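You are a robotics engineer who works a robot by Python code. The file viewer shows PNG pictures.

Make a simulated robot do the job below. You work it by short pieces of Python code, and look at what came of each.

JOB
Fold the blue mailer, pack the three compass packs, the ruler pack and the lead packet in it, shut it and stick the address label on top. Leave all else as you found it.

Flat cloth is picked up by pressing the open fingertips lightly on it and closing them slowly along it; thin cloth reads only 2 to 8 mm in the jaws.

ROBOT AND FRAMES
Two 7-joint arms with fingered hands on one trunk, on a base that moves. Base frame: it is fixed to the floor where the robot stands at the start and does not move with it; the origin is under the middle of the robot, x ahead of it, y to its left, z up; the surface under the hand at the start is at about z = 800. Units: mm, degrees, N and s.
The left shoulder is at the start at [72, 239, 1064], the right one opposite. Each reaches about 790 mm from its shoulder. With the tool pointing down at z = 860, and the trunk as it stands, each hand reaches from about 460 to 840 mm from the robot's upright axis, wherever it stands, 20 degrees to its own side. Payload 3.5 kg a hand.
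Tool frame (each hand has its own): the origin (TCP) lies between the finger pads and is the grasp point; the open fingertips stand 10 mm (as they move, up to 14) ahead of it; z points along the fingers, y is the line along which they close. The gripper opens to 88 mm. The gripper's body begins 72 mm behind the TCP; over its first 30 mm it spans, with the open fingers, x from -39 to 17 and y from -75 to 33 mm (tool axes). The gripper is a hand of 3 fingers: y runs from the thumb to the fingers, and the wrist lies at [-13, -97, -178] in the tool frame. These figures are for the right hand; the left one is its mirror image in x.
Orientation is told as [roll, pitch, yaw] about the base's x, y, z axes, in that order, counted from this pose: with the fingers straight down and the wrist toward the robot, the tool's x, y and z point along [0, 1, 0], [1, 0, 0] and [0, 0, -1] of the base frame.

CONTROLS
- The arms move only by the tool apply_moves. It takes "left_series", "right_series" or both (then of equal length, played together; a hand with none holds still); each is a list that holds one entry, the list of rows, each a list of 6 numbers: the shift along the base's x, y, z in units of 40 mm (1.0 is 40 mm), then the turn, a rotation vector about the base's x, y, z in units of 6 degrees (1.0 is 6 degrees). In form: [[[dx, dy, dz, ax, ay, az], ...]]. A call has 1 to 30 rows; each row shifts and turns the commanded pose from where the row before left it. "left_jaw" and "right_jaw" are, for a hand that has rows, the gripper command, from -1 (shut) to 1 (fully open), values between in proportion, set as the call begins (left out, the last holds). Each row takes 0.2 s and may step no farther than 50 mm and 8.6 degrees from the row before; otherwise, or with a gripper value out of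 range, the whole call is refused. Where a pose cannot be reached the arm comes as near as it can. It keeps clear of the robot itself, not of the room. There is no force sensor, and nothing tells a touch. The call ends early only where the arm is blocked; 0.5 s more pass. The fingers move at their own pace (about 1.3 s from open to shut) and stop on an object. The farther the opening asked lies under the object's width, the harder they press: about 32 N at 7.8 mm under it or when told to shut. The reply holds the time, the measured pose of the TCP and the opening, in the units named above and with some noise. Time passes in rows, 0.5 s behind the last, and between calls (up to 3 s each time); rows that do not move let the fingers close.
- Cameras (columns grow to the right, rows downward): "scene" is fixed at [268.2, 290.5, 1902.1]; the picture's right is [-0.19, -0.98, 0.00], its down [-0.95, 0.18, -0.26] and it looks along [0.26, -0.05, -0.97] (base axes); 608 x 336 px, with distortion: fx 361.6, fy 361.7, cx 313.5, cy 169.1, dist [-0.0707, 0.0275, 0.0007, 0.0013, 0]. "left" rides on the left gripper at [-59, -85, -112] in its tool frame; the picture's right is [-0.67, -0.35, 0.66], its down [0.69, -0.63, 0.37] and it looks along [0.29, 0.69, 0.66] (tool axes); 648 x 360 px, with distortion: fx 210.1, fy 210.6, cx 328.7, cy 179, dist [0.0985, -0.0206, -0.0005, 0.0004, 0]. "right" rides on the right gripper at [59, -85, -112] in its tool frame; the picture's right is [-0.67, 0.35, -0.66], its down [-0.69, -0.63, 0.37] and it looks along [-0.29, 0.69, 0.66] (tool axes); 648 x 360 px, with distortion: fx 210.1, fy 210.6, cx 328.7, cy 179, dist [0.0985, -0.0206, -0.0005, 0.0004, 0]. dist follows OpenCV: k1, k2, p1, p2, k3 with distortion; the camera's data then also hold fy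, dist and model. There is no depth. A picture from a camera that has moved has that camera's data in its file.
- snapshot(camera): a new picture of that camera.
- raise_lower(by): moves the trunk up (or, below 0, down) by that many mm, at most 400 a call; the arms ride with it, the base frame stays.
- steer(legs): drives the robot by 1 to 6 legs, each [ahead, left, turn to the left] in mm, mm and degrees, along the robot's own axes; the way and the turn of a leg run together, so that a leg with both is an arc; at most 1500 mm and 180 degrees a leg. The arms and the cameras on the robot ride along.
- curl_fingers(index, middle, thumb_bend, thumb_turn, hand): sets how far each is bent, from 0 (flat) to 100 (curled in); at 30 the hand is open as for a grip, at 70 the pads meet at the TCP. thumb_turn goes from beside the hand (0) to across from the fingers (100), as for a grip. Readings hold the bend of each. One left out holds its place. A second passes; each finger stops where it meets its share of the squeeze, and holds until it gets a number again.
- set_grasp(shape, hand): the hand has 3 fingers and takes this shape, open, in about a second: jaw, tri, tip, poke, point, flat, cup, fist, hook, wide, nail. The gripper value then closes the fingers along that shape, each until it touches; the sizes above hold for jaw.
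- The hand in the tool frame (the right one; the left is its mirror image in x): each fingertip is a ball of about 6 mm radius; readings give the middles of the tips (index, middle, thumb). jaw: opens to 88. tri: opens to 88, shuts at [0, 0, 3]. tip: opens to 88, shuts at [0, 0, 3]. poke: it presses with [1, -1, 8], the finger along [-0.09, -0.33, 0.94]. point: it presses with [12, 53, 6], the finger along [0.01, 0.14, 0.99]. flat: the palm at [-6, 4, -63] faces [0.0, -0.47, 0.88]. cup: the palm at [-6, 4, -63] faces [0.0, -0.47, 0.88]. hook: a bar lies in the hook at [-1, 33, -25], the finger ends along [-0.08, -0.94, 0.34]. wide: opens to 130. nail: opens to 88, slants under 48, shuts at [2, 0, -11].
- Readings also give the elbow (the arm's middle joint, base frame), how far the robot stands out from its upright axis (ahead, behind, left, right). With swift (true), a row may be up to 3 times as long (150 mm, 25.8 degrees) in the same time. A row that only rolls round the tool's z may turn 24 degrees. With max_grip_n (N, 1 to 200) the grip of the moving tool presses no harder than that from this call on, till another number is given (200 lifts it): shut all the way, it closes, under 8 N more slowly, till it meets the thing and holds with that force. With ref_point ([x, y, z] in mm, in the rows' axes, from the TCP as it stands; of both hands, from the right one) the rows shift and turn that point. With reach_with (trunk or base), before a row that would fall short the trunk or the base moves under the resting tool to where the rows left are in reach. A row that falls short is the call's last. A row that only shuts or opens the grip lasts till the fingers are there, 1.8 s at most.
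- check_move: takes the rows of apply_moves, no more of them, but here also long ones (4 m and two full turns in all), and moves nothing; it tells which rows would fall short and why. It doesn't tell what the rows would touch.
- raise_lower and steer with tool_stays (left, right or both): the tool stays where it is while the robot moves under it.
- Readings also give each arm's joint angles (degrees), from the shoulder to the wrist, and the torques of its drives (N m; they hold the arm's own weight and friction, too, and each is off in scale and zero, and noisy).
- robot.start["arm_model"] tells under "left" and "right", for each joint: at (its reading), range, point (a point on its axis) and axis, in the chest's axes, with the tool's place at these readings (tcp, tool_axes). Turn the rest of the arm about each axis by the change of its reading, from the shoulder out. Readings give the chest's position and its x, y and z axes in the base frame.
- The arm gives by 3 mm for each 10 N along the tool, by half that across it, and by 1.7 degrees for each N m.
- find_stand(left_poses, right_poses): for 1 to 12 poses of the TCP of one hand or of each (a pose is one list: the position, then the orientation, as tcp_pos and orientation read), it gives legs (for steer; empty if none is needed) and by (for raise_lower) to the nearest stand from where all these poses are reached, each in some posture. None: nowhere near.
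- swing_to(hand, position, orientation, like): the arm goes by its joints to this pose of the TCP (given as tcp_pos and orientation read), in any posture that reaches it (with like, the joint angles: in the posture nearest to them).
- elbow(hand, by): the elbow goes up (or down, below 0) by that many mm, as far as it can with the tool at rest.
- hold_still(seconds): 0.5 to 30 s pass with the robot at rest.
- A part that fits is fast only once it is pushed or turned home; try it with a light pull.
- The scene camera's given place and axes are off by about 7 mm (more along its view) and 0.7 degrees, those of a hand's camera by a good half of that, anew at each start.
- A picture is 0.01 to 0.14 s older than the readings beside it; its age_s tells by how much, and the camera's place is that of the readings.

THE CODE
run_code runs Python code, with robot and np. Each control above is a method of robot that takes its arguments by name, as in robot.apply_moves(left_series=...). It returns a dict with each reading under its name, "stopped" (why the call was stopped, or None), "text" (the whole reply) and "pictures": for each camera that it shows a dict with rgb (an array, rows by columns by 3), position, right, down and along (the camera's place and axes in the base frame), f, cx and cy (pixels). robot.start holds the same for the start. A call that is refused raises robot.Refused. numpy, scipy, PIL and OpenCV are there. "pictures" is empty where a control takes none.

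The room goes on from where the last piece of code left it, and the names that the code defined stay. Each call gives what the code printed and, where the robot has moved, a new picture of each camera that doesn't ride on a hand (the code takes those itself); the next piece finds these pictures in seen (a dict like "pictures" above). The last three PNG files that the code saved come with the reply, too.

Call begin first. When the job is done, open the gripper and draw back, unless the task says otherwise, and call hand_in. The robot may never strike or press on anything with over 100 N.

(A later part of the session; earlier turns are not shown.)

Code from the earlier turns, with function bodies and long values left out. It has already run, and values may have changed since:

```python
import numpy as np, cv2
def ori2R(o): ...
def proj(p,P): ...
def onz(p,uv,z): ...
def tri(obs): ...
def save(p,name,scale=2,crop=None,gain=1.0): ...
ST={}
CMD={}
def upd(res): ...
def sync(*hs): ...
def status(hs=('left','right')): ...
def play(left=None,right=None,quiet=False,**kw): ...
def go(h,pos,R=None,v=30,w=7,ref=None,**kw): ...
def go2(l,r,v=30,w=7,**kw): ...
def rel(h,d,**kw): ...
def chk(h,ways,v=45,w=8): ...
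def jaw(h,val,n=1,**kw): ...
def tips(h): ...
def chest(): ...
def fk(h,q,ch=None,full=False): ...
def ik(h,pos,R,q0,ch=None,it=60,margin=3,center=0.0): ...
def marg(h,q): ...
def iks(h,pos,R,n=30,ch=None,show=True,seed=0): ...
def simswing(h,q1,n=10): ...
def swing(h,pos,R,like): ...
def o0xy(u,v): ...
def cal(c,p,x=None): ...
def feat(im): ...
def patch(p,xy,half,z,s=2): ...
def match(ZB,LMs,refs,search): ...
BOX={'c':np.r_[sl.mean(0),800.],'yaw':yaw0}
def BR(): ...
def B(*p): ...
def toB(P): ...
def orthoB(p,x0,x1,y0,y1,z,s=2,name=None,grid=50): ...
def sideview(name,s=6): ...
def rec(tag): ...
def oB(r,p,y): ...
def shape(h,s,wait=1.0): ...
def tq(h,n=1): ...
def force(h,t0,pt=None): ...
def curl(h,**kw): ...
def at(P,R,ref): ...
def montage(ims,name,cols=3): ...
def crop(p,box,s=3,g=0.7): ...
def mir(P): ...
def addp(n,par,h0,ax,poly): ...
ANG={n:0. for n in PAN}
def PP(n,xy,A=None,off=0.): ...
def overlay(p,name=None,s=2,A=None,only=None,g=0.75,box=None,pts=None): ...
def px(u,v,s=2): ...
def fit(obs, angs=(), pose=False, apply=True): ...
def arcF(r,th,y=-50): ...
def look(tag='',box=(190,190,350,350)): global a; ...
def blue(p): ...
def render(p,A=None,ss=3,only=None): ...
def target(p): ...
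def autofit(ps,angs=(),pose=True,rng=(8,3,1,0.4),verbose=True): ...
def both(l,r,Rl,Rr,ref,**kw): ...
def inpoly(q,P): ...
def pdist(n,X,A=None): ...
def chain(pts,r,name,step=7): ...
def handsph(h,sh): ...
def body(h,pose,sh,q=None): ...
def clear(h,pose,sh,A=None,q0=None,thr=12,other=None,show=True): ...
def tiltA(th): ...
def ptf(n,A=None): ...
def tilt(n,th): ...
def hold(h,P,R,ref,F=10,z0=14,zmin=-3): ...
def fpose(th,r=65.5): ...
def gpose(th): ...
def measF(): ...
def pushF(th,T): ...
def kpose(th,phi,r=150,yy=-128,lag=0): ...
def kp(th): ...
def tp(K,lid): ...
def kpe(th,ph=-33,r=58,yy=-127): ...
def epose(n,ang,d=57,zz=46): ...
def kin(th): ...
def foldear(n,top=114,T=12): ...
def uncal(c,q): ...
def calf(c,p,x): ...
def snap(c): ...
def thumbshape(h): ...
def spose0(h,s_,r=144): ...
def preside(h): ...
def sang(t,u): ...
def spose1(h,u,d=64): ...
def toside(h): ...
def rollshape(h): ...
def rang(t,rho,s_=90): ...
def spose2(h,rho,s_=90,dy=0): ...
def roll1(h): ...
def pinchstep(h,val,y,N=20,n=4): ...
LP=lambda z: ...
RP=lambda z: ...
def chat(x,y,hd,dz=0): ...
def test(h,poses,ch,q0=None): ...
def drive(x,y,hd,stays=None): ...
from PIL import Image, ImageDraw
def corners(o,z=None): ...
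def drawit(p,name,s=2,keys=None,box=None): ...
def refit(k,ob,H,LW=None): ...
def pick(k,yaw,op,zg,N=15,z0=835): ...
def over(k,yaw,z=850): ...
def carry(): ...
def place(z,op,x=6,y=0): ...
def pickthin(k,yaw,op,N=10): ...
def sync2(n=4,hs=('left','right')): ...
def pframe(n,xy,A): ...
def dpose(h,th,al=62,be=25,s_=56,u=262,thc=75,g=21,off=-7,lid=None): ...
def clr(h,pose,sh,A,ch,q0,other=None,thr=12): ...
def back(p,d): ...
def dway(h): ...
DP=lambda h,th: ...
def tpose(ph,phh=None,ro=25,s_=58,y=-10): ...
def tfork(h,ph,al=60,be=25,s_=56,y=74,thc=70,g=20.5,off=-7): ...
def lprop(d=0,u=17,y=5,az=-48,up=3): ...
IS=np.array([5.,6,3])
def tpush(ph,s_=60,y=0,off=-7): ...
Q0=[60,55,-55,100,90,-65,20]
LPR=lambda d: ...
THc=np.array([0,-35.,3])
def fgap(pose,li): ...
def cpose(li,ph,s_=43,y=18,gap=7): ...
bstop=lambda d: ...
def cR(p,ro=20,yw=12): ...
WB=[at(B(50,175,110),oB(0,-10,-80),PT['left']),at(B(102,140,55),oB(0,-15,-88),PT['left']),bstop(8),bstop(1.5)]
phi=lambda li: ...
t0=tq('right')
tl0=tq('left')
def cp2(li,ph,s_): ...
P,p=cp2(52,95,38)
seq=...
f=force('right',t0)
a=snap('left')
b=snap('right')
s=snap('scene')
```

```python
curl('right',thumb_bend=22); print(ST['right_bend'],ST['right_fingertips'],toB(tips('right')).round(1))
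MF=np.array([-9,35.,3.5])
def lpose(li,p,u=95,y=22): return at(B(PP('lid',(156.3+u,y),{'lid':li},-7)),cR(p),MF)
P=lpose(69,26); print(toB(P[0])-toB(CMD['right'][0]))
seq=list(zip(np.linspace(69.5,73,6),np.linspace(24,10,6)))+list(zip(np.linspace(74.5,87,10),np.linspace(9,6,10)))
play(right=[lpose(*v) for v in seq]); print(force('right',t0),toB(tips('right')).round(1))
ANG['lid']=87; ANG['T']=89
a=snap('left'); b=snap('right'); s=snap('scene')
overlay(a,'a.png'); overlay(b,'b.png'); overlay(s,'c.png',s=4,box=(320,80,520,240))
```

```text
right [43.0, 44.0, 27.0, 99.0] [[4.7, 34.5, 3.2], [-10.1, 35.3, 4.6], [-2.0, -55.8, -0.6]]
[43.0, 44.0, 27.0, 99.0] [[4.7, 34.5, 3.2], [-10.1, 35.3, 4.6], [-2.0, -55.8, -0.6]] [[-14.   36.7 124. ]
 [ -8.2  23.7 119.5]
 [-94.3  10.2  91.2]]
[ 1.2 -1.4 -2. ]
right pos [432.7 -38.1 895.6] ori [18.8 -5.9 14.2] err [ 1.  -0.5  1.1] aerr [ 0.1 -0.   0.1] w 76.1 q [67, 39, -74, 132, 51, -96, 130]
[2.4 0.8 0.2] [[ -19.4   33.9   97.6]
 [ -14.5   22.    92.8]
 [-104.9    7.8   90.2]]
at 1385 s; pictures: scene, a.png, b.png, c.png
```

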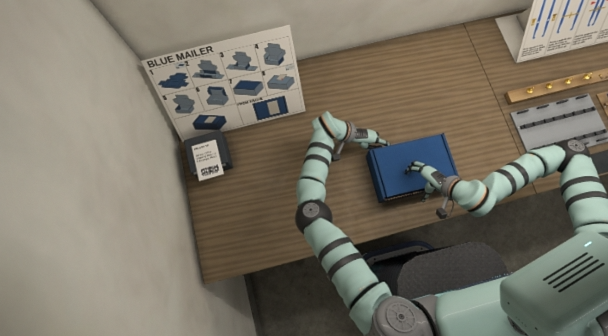

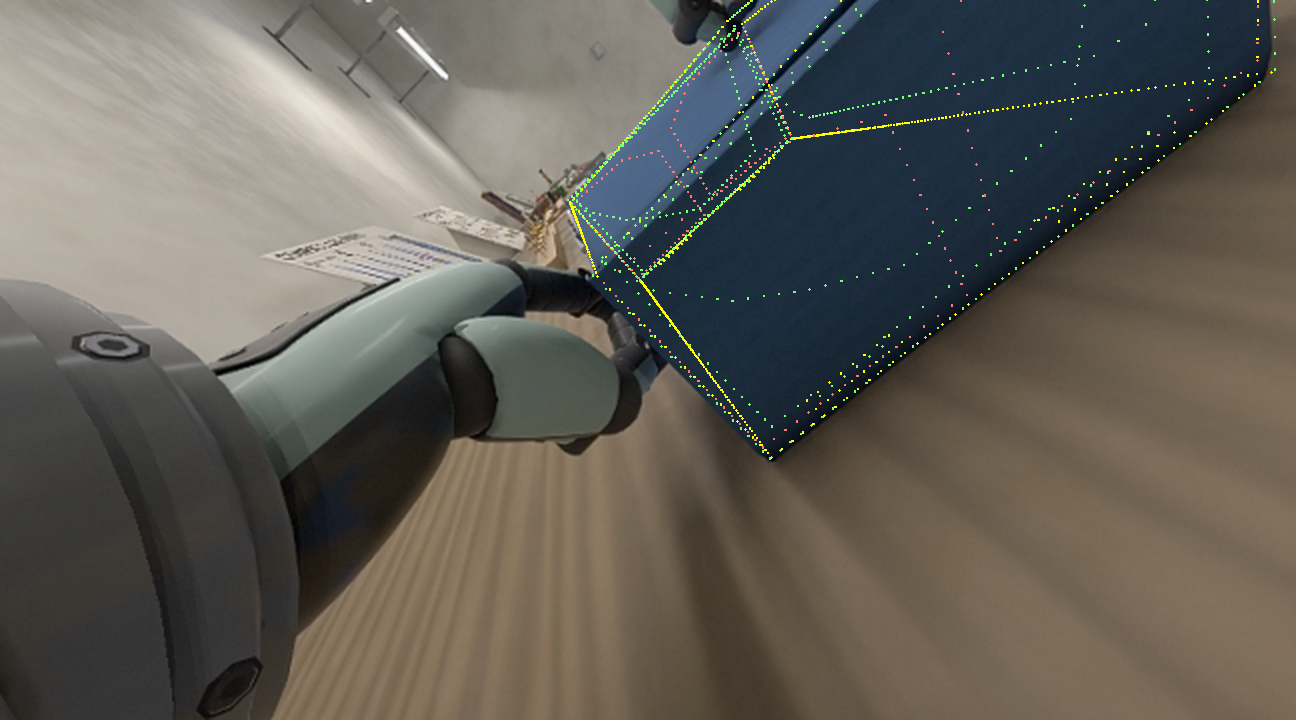

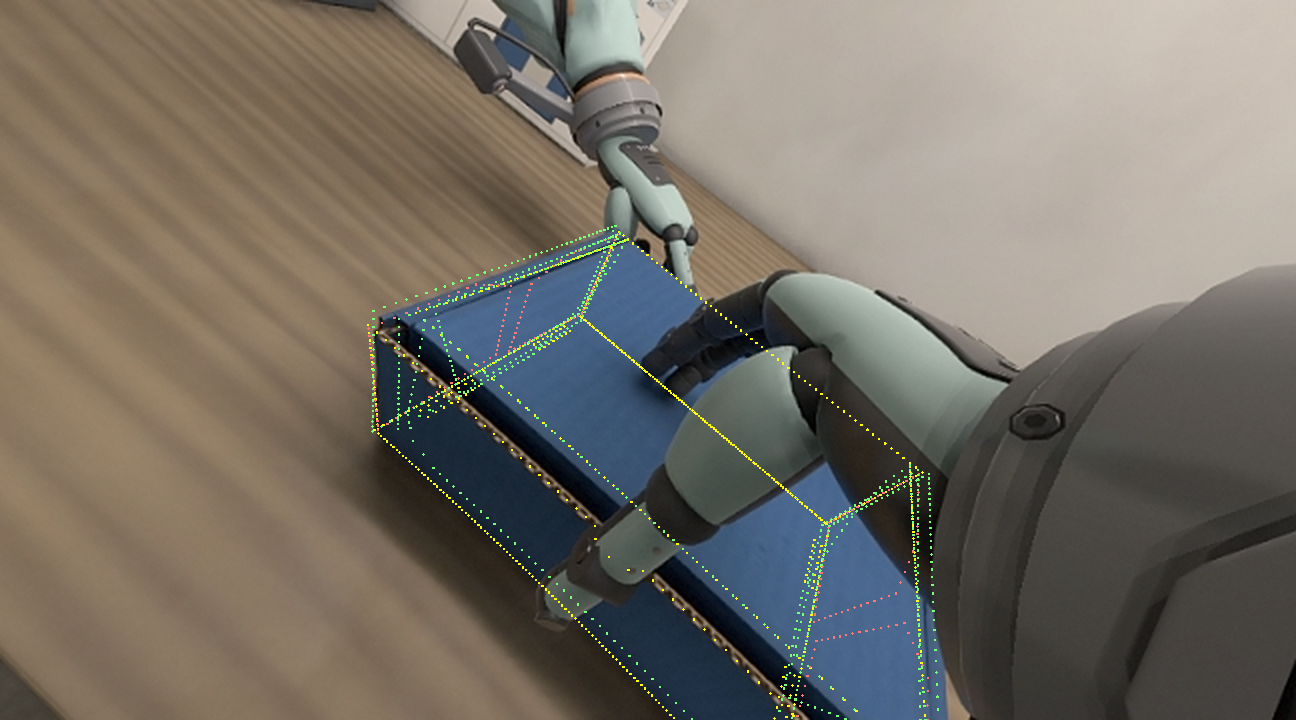

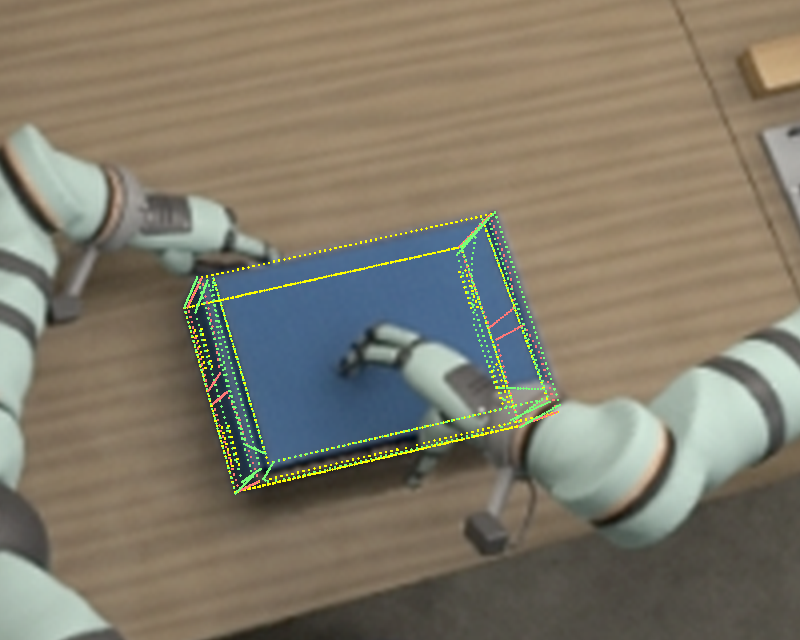

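```python
t1=tq('right')
for li in (88,89,90,91,92):
    play(right=[lpose(li,6)],quiet=True); f=force('right',t1); print(li,f,toB(tips('right'))[1].round(1),ST['right_fingertips'][1])
    if f[2]>3.5: break
b0=snap('right')
upd(robot.hold_still(seconds=15)); print(force('right',t1))
go('right',CMD['right'][0]+[0,0,12],v=2,quiet=True); b1=snap('right')
go('right',CMD['right'][0]+[0,0,60],quiet=True)
go('left',*bstop(12),v=5,quiet=True); go('left',*WB[1],v=15,quiet=True); go('left',*WB[0],quiet=True)
go2((B(-50,230,150),oB(0,5,-70)),(B(-50,-230,150),oB(0,5,70)),right_jaw=1)
a=snap('left'); b=snap('right'); s=snap('scene')
ANG['lid']=90
autofit([a,b,s],['K','lid'],rng=(2,1,0.4))
save(a,'a.png'); overlay(b,'b.png'); montage([crop(b0,(170,90,420,330),3),crop(b1,(170,90,420,330),3)],'c.png',2)
```

```text
88 [ 0.   0.6 -0.3] [-16.   23.2  91.3] [-8.9, 36.3, 3.9]
89 [ 0.   1.1 -0.6] [-14.7  22.7  89.3] [-8.9, 36.3, 3.9]
90 [ 0.2  1.3 -0.9] [-15.4  21.3  87.4] [-8.9, 36.3, 3.9]
91 [0.7 1.3 0. ] [-15.4  22.5  85.9] [-8.9, 36.3, 3.9]
92 [0.1 0.8 3.3] [-16.4  22.   86.5] [-8.8, 35.2, 2.9]
[-0.  -0.2  3.7]
left pos [426.2 171.6 948.3] ori [ -0.3   4.8 -67.7] err [-1.1  1.  -1.7] aerr [-0.3  0.2  0.3] w 80.7 q [70, 92, -68, 126, -88, 55, 139]
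right pos [ 443.  -289.1  951.2] ori [ 0.2  5.1 72.2] err [-0.5  0.1  1.2] aerr [-0.   0.2  0.2] w 80.7 q [63, 92, -60, 130, 117, -57, -5]
box [487.3 -58.5 800. ] 2.32 d [ 2. -1.  0.] 0.30 {'K': 90.8, 'lid': 90.0} cost 1827->1597
at 1414 s; pictures: scene, a.png, b.png, c.png
```

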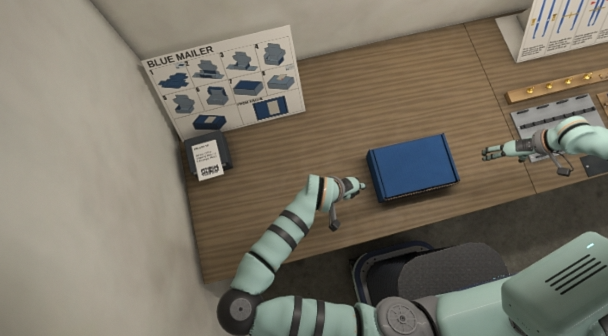

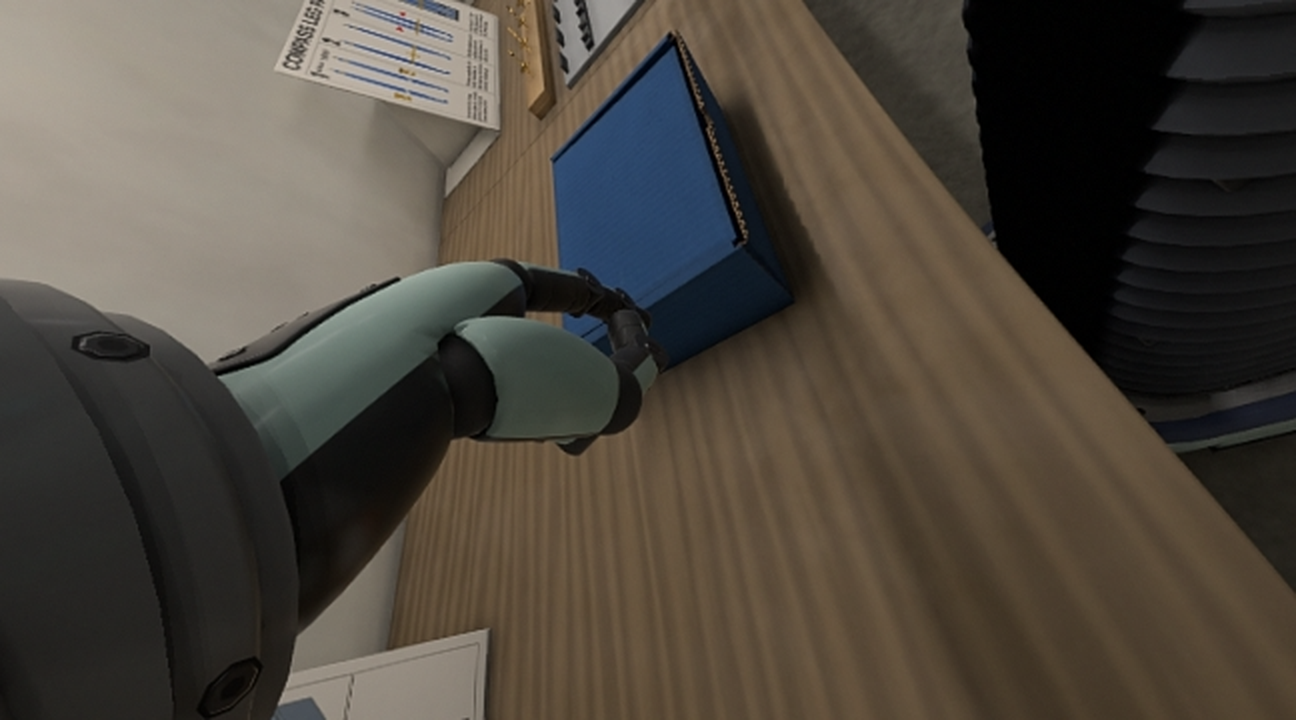

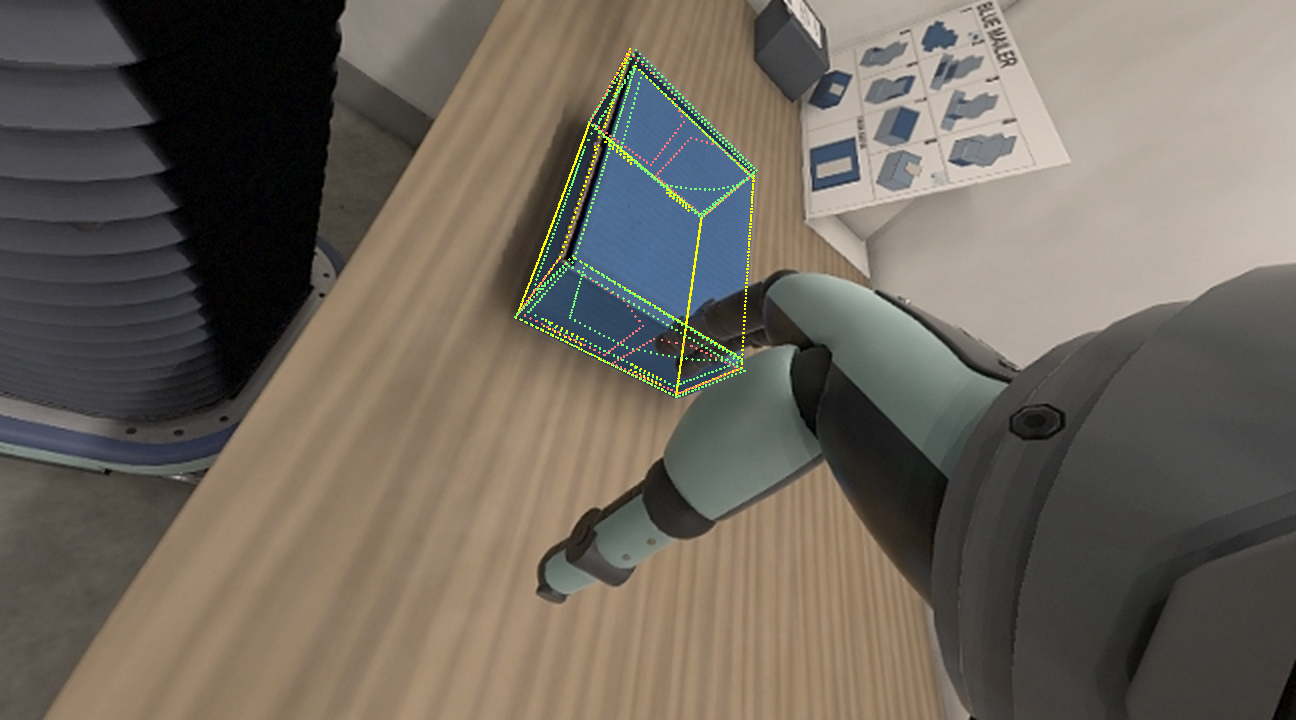

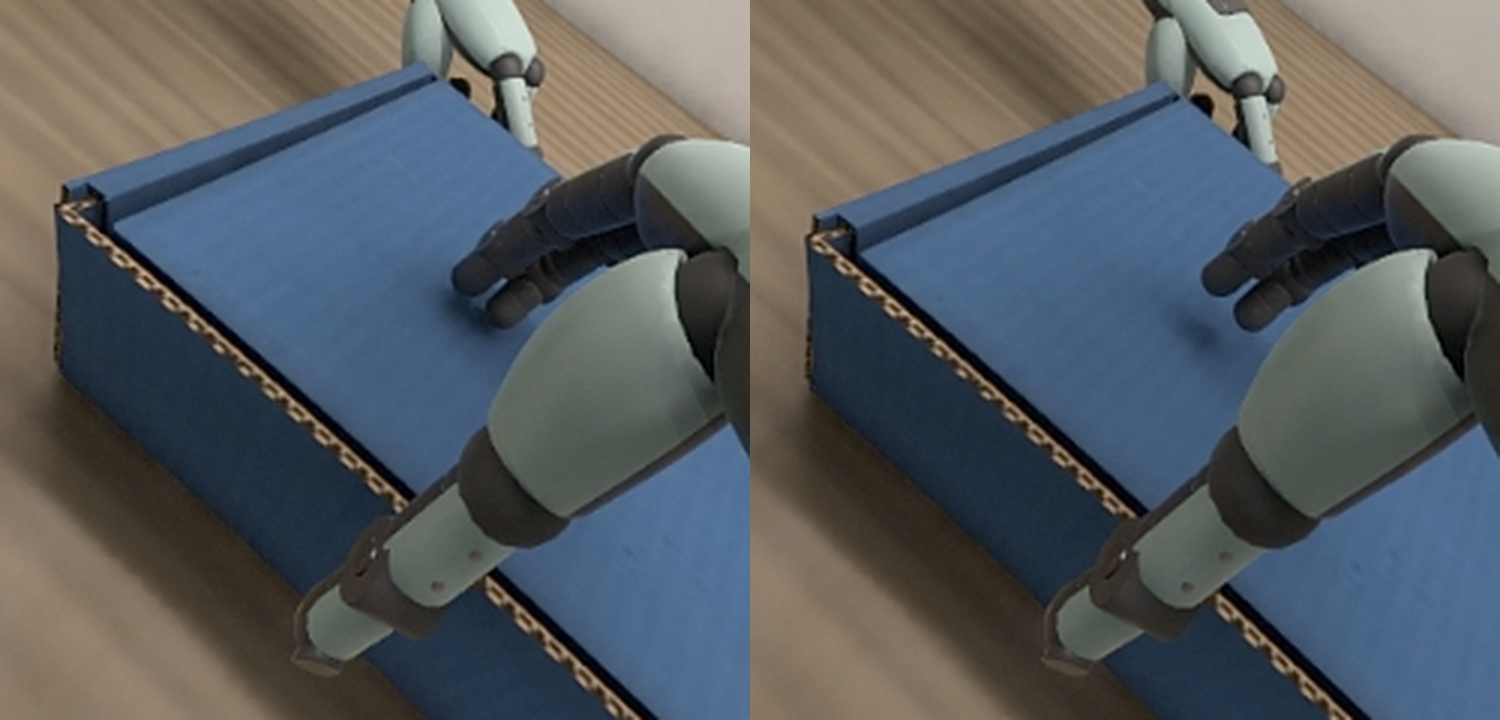

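```python
ANG['T']=88
shape('left','jaw',1.5)
r=robot.elbow(hand='left',by=-120); upd(r); print(r['stopped'],ST['left_elbow'],ST['left_joint angles'],ST['stands out'])
x0,y0,h0=ST['robot x, y, heading']
LB=np.array([620,555,900.])
def camproj(h,pose,X):
    sg=-1 if h=='left' else 1
    c=pose[0]+pose[1]@[59*sg,-85,-112]; ri=pose[1]@[-0.67,0.35*sg,-0.66*sg]; dn=pose[1]@[-0.69*sg,-0.63,0.37]; al=pose[1]@[-0.29*sg,0.69,0.66]
    d=X-c; return c.round(),(328+210*d@ri/(d@al)).round(),(179+210*d@dn/(d@al)).round(),np.linalg.norm(d).round()
ch=chat(20,20,8,30)
for p,o in (([560,470,1010],[0,-10,20]),([520,520,990],[0,-30,20]),([600,450,1000],[0,0,50]),([480,500,930],[0,-50,25]),([520,440,930],[0,-50,50])):
    pose=(np.array(p,float),ori2R(o)); print(p,o,camproj('left',pose,LB)); test('left',{'':pose},ch); test('left',{'':pose},ch,q0=ST['left_joint angles'])
```

```text
left jaw [30.0, 30.0, 30.0, 97.0] [[-5.1, 50.4, 1.9], [9.2, 50.4, 3.1], [0.5, -49.8, 0.6]] 87.6
None [191.2, 436.4, 1078.6] [35.1, 73.2, -19.7, 125.0, -111.9, 86.7, 134.0] [438.0, 258.0, 585.0, 589.0]
[560, 470, 1010] [0, -10, 20] (array([ 483.,  379., 1106.]), np.float64(345.0), np.float64(232.0), np.float64(303.0))
 e0 m44 el[170, 543, 1154] [56, 76, -43, 100, 69, -74, 76]
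 e44 m3 el[188, 499, 1043] [42, 52, -2, 91, -161, 93, 169]
[520, 520, 990] [0, -30, 20] (array([ 418.,  420., 1044.]), np.float64(387.0), np.float64(216.0), np.float64(282.0))
 e0 m33 el[78, 556, 1096] [21, 75, -16, 111, 33, -56, 80]
 e34 m3 el[96, 467, 953] [18, 39, 18, 106, -161, 65, 169]
[600, 450, 1000] [0, 0, 50] (array([ 591.,  347., 1112.]), np.float64(330.0), np.float64(209.0), np.float64(298.0))
 e0 m61 el[260, 486, 1159] [74, 60, -56, 80, 80, -103, 109]
 e99 m3 el[348, 350, 1211] [95, 33, -40, 5, -161, 96, 169]
[480, 500, 930] [0, -50, 25] (array([378., 387., 937.]), np.float64(382.0), np.float64(198.0), np.float64(297.0))
 e0 m29 el[11, 437, 925] [1, 35, 2, 115, -17, -40, 70]
 e0 m5 el[132, 205, 890] [22, -16, 48, 116, -159, 46, 118]
[520, 440, 930] [0, -50, 50] (array([475., 294., 937.]), np.float64(379.0), np.float64(201.0), np.float64(300.0))
 e0 m37 el[121, 399, 913] [21, 28, -20, 107, -24, -91, 99]
 e66 m3 el[123, 181, 893] [20, -20, 34, 102, -161, 2, 138]
at 1421 s; pictures: scene
```

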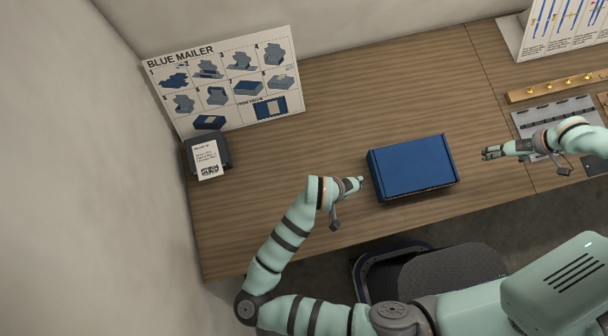

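```python
r=robot.raise_lower(by=40); upd(r); sync()
go('left',[440,230,1050],ori2R([0,-10,-55]))
q,e=ik('left',np.array([450,250,1050.]),ori2R([0,-15,-30]),[50,60,-35,115,95,-70,40],center=5); print(q,e)
swing('left',[450,250,1050],ori2R([0,-15,-30]),[float(x) for x in q]); status(); print(ST['left_elbow'],ST['stands out'])
```

```text
left pos [ 436.8  231.8 1049.7] ori [ -0.4 -10.3 -55.2] err [-3.2  1.8 -0.3] aerr [-0.5  0.2 -0.3] w 87.7 q [16, 79, 2, 118, -93, 74, 131]
[ -3.5  94.5   8.9 126.  101.4 -40.9  14.2] 0.007786494261479753
left pos [ 449.8  249.6 1049.5] ori [  0.2 -15.  -30.1] err [-0.2 -0.4 -0.5] aerr [ 0.2 -0.1 -0. ] w 87.7 q [-4, 95, 10, 127, 101, -41, 15]
left pos [ 449.8  249.6 1049.5] ori [  0.2 -15.  -30.1] err [-0.2 -0.4 -0.5] aerr [ 0.2 -0.1 -0. ] w 87.7 q [-4, 95, 10, 127, 101, -41, 15]
right pos [ 443.1 -288.9  989.9] ori [ 0.3  5.1 72.3] err [-0.5  0.7 -0.4] aerr [-0.  -0.1  0.1] w 80.7 q [52, 86, -48, 126, 117, -64, -2]
[78.6, 460.4, 1213.6] [482.0, 258.0, 609.0, 585.0]
at 1430 s; pictures: scene
```

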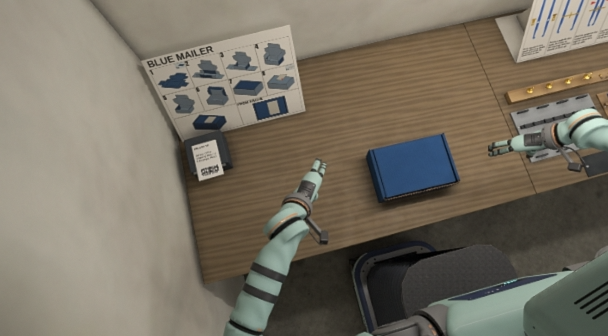

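```python
LV=[]
for p,o in (([600,450,1000],[0,0,45]),([540,490,1000],[0,-20,20]),([490,490,900],[0,-50,25])):
    pose=(np.array(p,float),ori2R(o)); test('left',{'':pose},None,q0=ST['left_joint angles'])
    go('left',*pose,v=25,w=6); print(ST['left_elbow'],ST['stands out']); LV.append(snap('left'))
for i,p in enumerate(LV): save(p,'abc'[i]+'.png')
```

```text
e0 m67 el[238, 414, 1149] [53, 70, -36, 77, 75, -91, 84]
left pos [ 599.6  449.4 1001.6] ori [-0.1  0.1 44.7] err [-0.4 -0.6  1.6] aerr [-0.1  0.  -0.3] w 87.7 q [51, 70, -33, 78, 75, -92, 84]
[233.3, 414.4, 1146.7] [635.0, 258.0, 557.0, 585.0]
 e0 m48 el[110, 458, 1183] [16, 90, -20, 96, 56, -40, 64]
left pos [ 539.5  491.2 1000.9] ori [  0.1 -20.2  19.6] err [-0.5  1.2  0.9] aerr [ 0.2 -0.2 -0.4] w 87.7 q [15, 91, -20, 97, 55, -39, 65]
[109.1, 461.9, 1188.8] [584.0, 258.0, 604.0, 584.0]
 e0 m47 el[26, 352, 960] [-7, 40, 11, 97, -32, -18, 83]
left pos [490.1 490.8 900.4] ori [ -0.1 -49.9  25.2] err [0.1 0.8 0.4] aerr [-0.1  0.1  0.1] w 87.7 q [-8, 40, 11, 99, -30, -19, 82]
[22.4, 352.8, 960.7] [520.0, 258.0, 578.0, 585.0]
at 1442 s; pictures: scene, a.png, b.png, c.png
```

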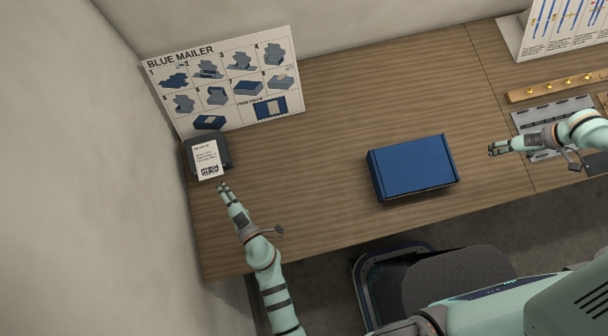

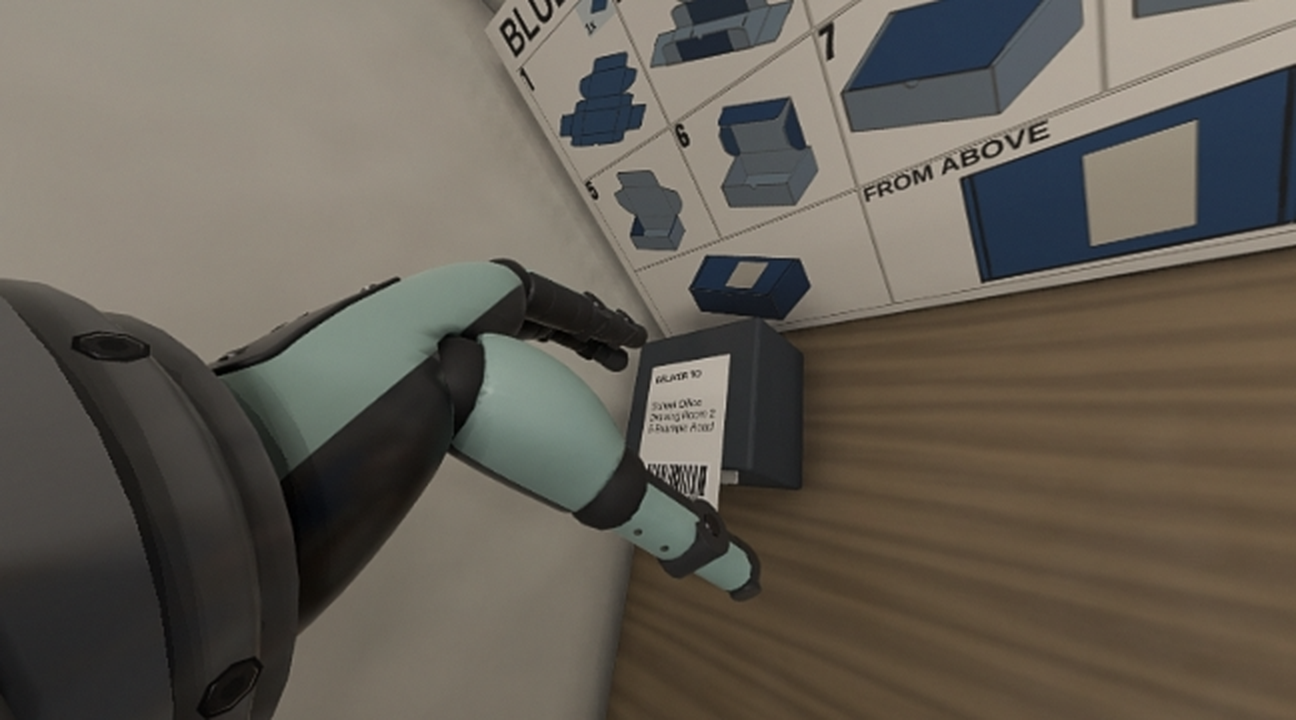

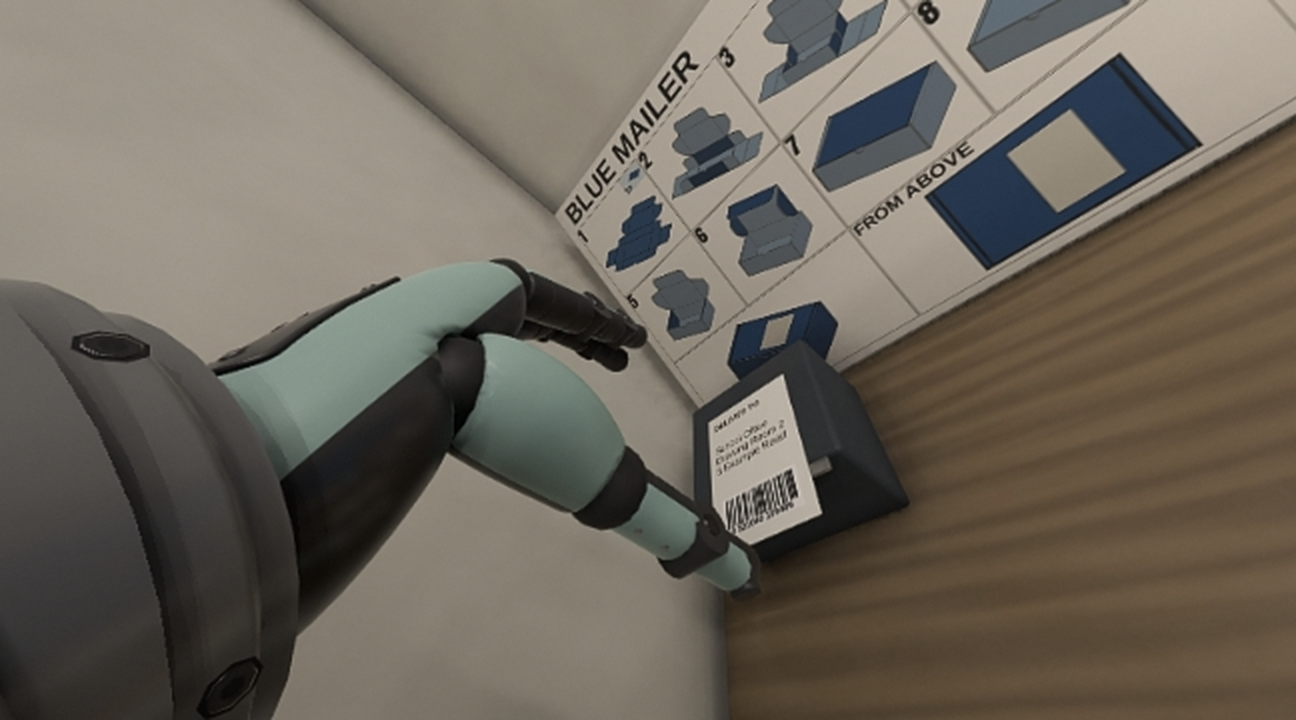

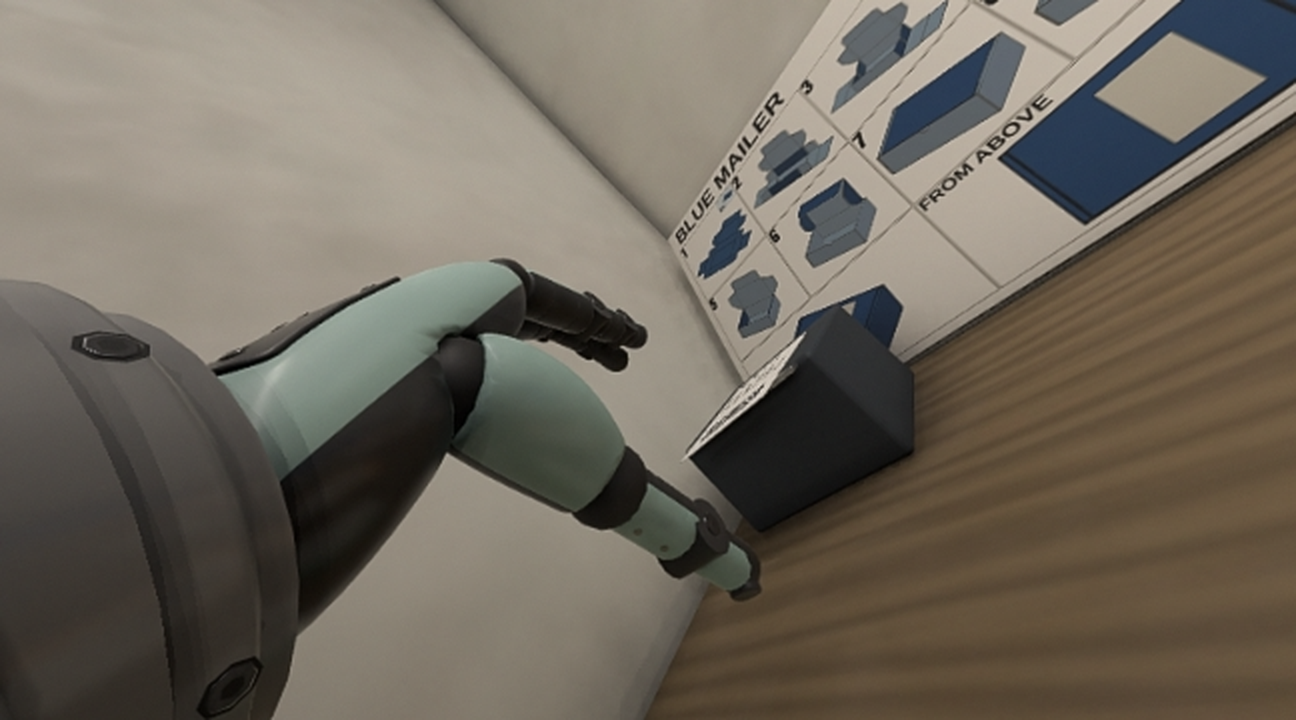

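```python
def zoom(p,box,s=7,g=0.7,step=10):
    im=crop(p,box,s,g); im=im if isinstance(im,Image.Image) else Image.fromarray(im); d=ImageDraw.Draw(im)
    for u in range((box[0]//step+1)*step,box[2],step):
        x=(u-box[0]+.5)*s; d.line([x,0,x,6],fill=(255,0,0)); d.text((x-8,7),str(u),fill=(255,255,0))
    for v in range((box[1]//step+1)*step,box[3],step):
        y=(v-box[1]+.5)*s; d.line([0,y,6,y],fill=(255,0,0)); d.text((8,y-5),str(v),fill=(255,255,0))
    return im
zoom(LV[0],(305,150,415,265),8).save('a.png'); zoom(LV[1],(340,160,465,290),8).save('b.png'); zoom(LV[2],(335,145,465,275),8).save('c.png')
# drawing: homography from the box outline
H=cv2.getPerspectiveTransform(np.float32([[925,193],[1118,54],[1202,144],[986,269]]),np.float32([[78,120],[78,-120],[-78,-120],[-78,120]]))
print(cv2.perspectiveTransform(np.float32([[[1006,152],[1069,108],[1127,167],[1058,213]]]),H))
```

```text
[[[ 56.8  18. ]
  [ 56.7 -57.1]
  [-54.4 -60.7]
  [-60.1  17.9]]]
at 1442 s; pictures: a.png, b.png, c.png
```

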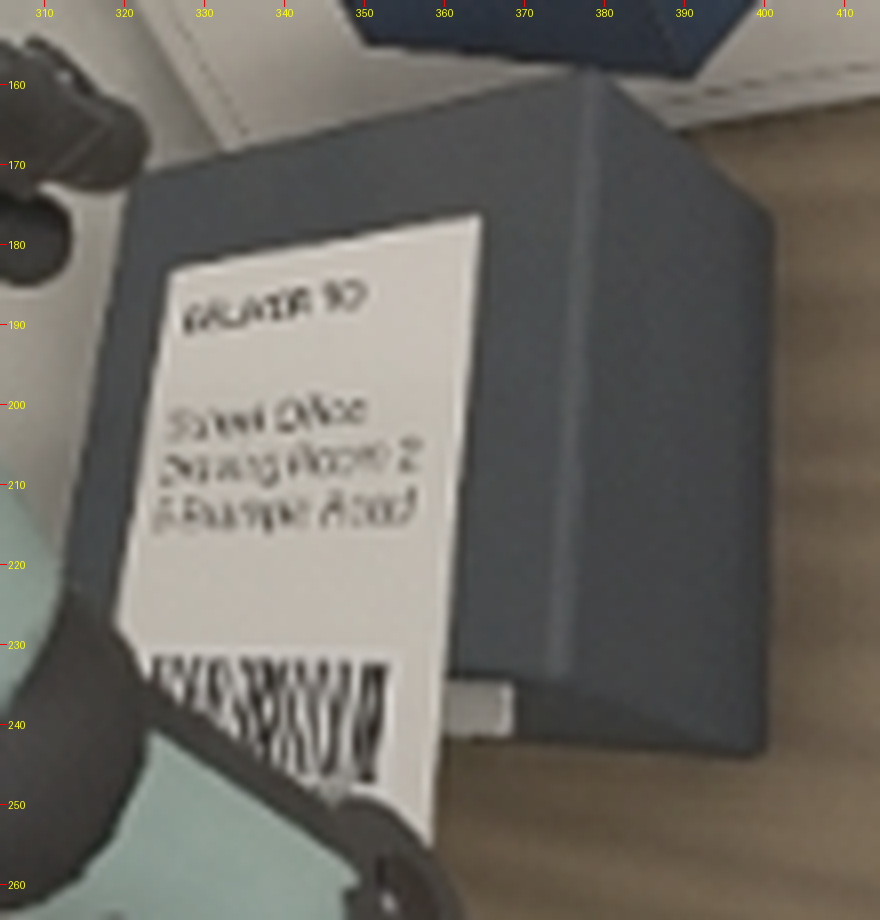

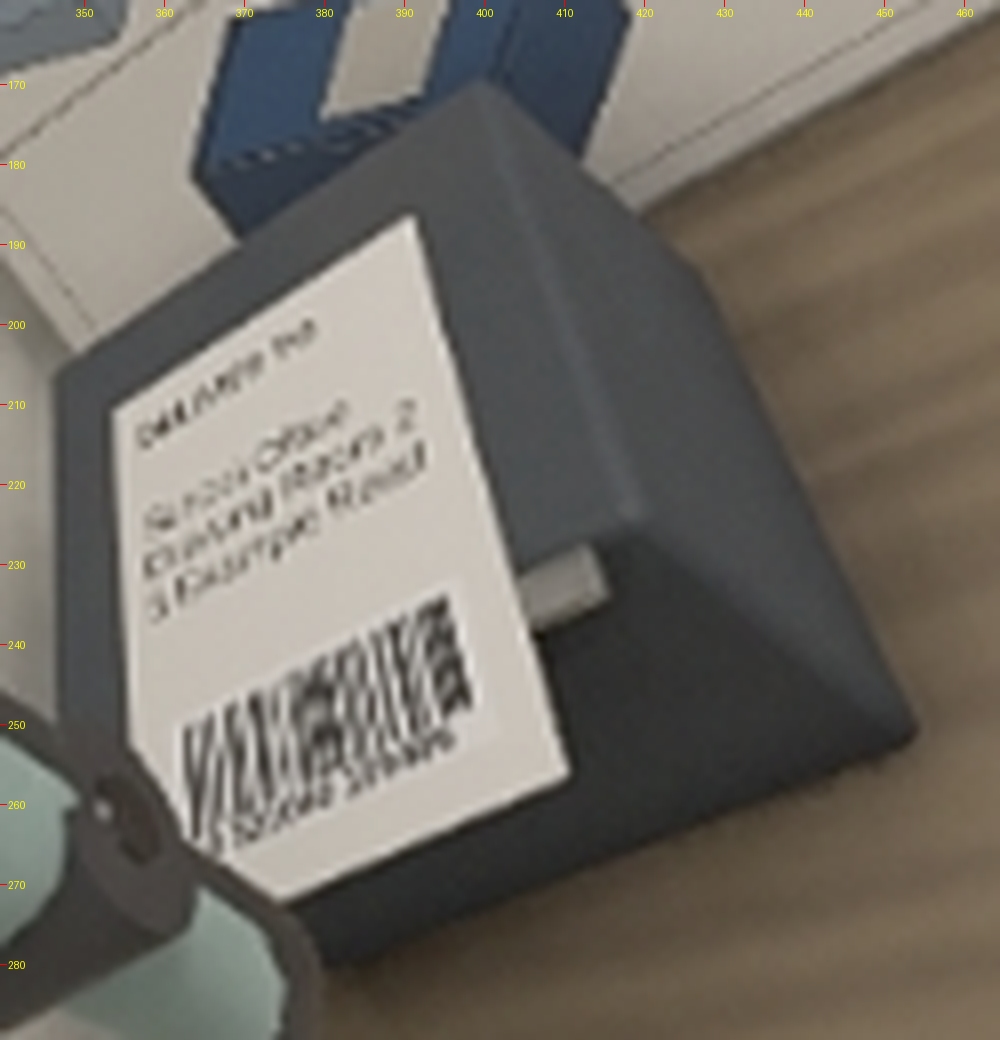

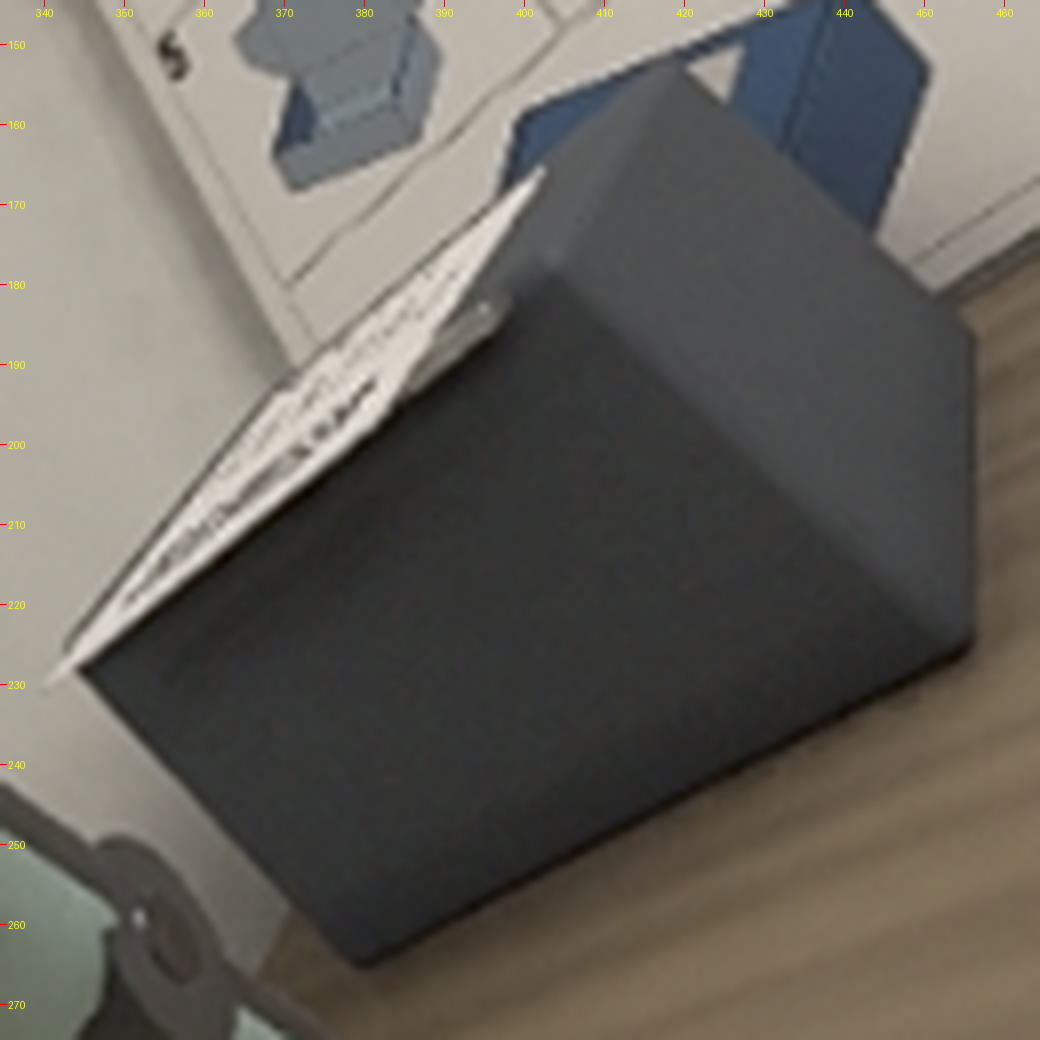

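```python
s=snap('scene')
def T_(obs):
    r=tri(obs); print(r); return r
print('far right'); T_([(LV[0],(364.7,176.2)),(LV[1],(391.1,186.2)),(LV[2],(402.6,165))])
print('far left'); T_([(LV[0],(325.6,183.2)),(LV[1],(353.3,210.9))])
print('near right'); T_([(LV[1],(410.7,256.2)),(LV[2],(383.6,195.8))])
print('disp top front right'); T_([(LV[0],(374.5,234.5)),(LV[1],(418.5,225)),(LV[2],(403,178))])
print('disp bottom front right'); T_([(LV[0],(400,244)),(LV[1],(454.2,251.5)),(LV[2],(456.2,225))])
print('disp top back right'); T_([(LV[0],(378,158)),(LV[1],(399.7,169.5)),(LV[2],(417.5,151.5))])
print('bar front right'); T_([(LV[0],(368.5,241.3)),(LV[1],(415.6,234)),(LV[2],(396,185.5))])
print('disp bottom front left',onz(LV[2],(380,265.5),800))
zoom(s,(175,120,245,190),12,0.9).save('a.png')
```

```text
far right
(array([681.5, 519.8, 874.3]), [0.3591995928913306, 0.8164365651658063, 1.2086747282520032])
far left
(array([673.2, 596.2, 874.9]), [0.17196519820003364, 0.1749421486718869])
near right
(array([567.6, 506.1, 874.6]), [0.9458282304572723, 1.0014774018250518])
disp top front right
(array([602. , 492.6, 871.2]), [0.8938853755668701, 0.2361792605365458, 1.295081913982393])
disp bottom front right
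(array([602. , 490.3, 801.2]), [0.2144228979176313, 0.34887119717659143, 0.7226229808029238])
disp top back right
(array([709.1, 502.5, 873. ]), [0.5630147131811472, 1.0313374526518462, 0.6971381718067521])
bar front right
(array([592.5, 499.3, 870.9]), [0.5171520112391628, 0.8944215000543514, 1.5780933431798778])
disp bottom front left [[590.5 606.4 800. ]]
at 1444 s; pictures: a.png
```

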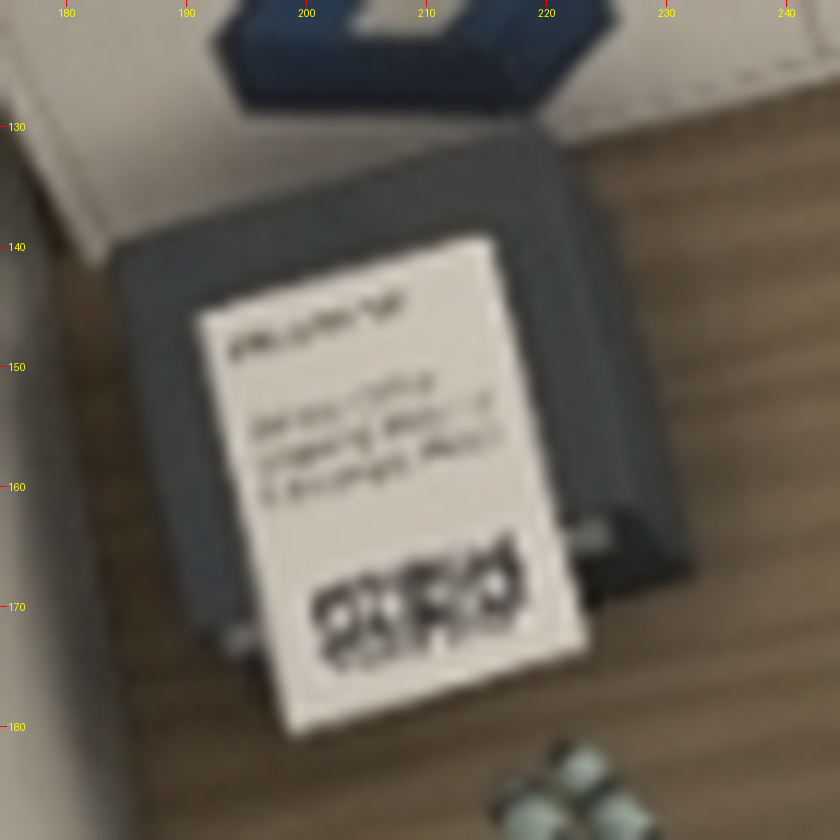

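```python
LY=6.5; LA=np.array([np.cos(np.radians(LY)),np.sin(np.radians(LY)),0]); LN=np.array([563.4,544.3,874.6])
def gpose(d,p=58,dz=0): return at(LN+LA*d+[0,0,dz],ori2R([0,-p,LY]),np.array([0,0,3.]))
for st in ((47,-84,3.4,0),(30,-10,8,-40),(0,20,8,-40),(0,0,15,0)):
    ch=chat(*st); print(st)
    for d in (-50,11): clr('left',gpose(d),'j35',ANG,ch,[20,40,-10,100,-10,-30,90],thr=40)
print('place')
for st in ((-90,-170,3,0),(-90,-170,3,-40)):
    ch=chat(*st); print(st)
    ql,ol=clr('left',at(B(-46,-20,95),oB(0,-48,0),np.array([0,0,3.])),'shut',ANG,ch,[20,40,-10,100,-10,-30,90],thr=30)
    clr('right',at(B(40,-20,88),oB(0,-15,85),IS),'shut',ANG,ch,Q0,other=ol,thr=40)
```

```text
(47, -84, 3.4, 0)
l e0 m60 [6, 37, 24, 62, -44, 38, 56] el [94, 348, 954] ymin 177 {}
l e0 m43 [20, 39, 21, 45, -44, 42, 50] el [165, 352, 974] ymin 177 {}
(30, -10, 8, -40)
l e0 m59 [6, 36, 12, 83, -43, 16, 70] el [45, 415, 906] ymin 254 {}
l e0 m58 [19, 35, 10, 69, -44, 19, 66] el [111, 413, 915] ymin 254 {}
(0, 20, 8, -40)
l e0 m57 [10, 34, 8, 83, -44, 11, 72] el [37, 436, 901] ymin 285 {}
l e0 m54 [22, 31, 8, 68, -46, 16, 67] el [104, 427, 912] ymin 285 {}
(0, 0, 15, 0)
l e0 m49 [22, 26, 8, 64, -49, 26, 58] el [61, 392, 937] ymin 266 {}
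l e0 m40 [37, 23, 12, 42, -50, 34, 47] el [137, 389, 972] ymin 266 {}
place
(-90, -170, 3, 0)
l e0 m34 [19, 11, -38, 102, -38, -57, 81] el [28, 110, 900] ymin -39 {'thumb-F': 5, 'thenar-F': 17, 'thumb-lid': 4, 'index-lid': 14, 'thenar-lid': 25, 'middle-lid': 14, 'thumb-T': 5, 'thenar-T': 25}
r e21 m18 [75, 5, -33, 20, 114, -72, -59] el [255, -328, 1099] ymin -3 {'thumb-K': 25, 'index-K': 29, 'middle-K': 16, 'thumb-lid': -2, 'index-lid': 1, 'thenar-lid': 31, 'middle-lid': 1}
(-90, -170, 3, -40)
l e0 m36 [22, 13, -38, 108, -28, -65, 78] el [47, 120, 868] ymin -39 {'thumb-F': 5, 'thenar-F': 17, 'thumb-lid': 4, 'index-lid': 14, 'thenar-lid': 25, 'middle-lid': 14, 'thumb-T': 5, 'thenar-T': 25}
r e11 m18 [79, 5, -26, 20, 109, -77, -54] el [261, -326, 1079] ymin -3 {'thumb-K': 25, 'index-K': 29, 'middle-K': 16, 'thumb-lid': -2, 'index-lid': 1, 'thenar-lid': 31, 'middle-lid': 1}
at 1444 s; pictures: none, as the robot has not moved
```

```python
jaw('left',-0.3,n=4,quiet=True)
go('left',*gpose(-45),v=15,w=4); sync2(4,('left',))
go('left',*gpose(-12),v=8,quiet=True); LV.append(snap('left'))
go('left',*gpose(11),v=5); LV.append(snap('left')); print(tips('left').round(1))
LBC=np.array([LN+LA*a_+np.array([-LA[1],LA[0],0])*b_ for a_,b_ in ((0,-38.4),(0,38.4),(114.7,38.4),(114.7,-38.4))])
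def drawpoly(p,C,box,name=None,s=5):
    im=zoom(p,box,s); d=ImageDraw.Draw(im)
    for i in range(len(C)):
        X=C[i]+np.linspace(0,1,25)[:,None]*(C[(i+1)%len(C)]-C[i])
        for u,v in (proj(p,X)-box[:2]+0.5)*s: d.ellipse([u-1,v-1,u+1,v+1],fill=(255,0,0))
    if name: im.save(name)
    return im
drawpoly(LV[3],LBC,(250,110,470,290),'a.png'); drawpoly(LV[4],LBC,(250,110,470,290),'b.png')
```

```text
left pos [516.  539.7 874.6] ori [  0.3 -57.8   5.9] err [-0.2  0.8 -1.6] aerr [ 0.1  0.2 -0.3] w 29.6 q [7, 37, 25, 63, -46, 39, 58]
left shift [-0.4  0.6 -1.3]
left pos [571.6 545.1 878.3] ori [  0.4 -57.7   6.2] err [-0.2 -0.2  2.1] aerr [0.2 0.3 0. ] w 29.6 q [19, 38, 22, 49, -47, 41, 53]
[[586.7 541.6 894.7]
 [584.3 555.5 894.3]
 [562.7 544.3 858. ]]
at 1459 s; pictures: scene, a.png, b.png
```

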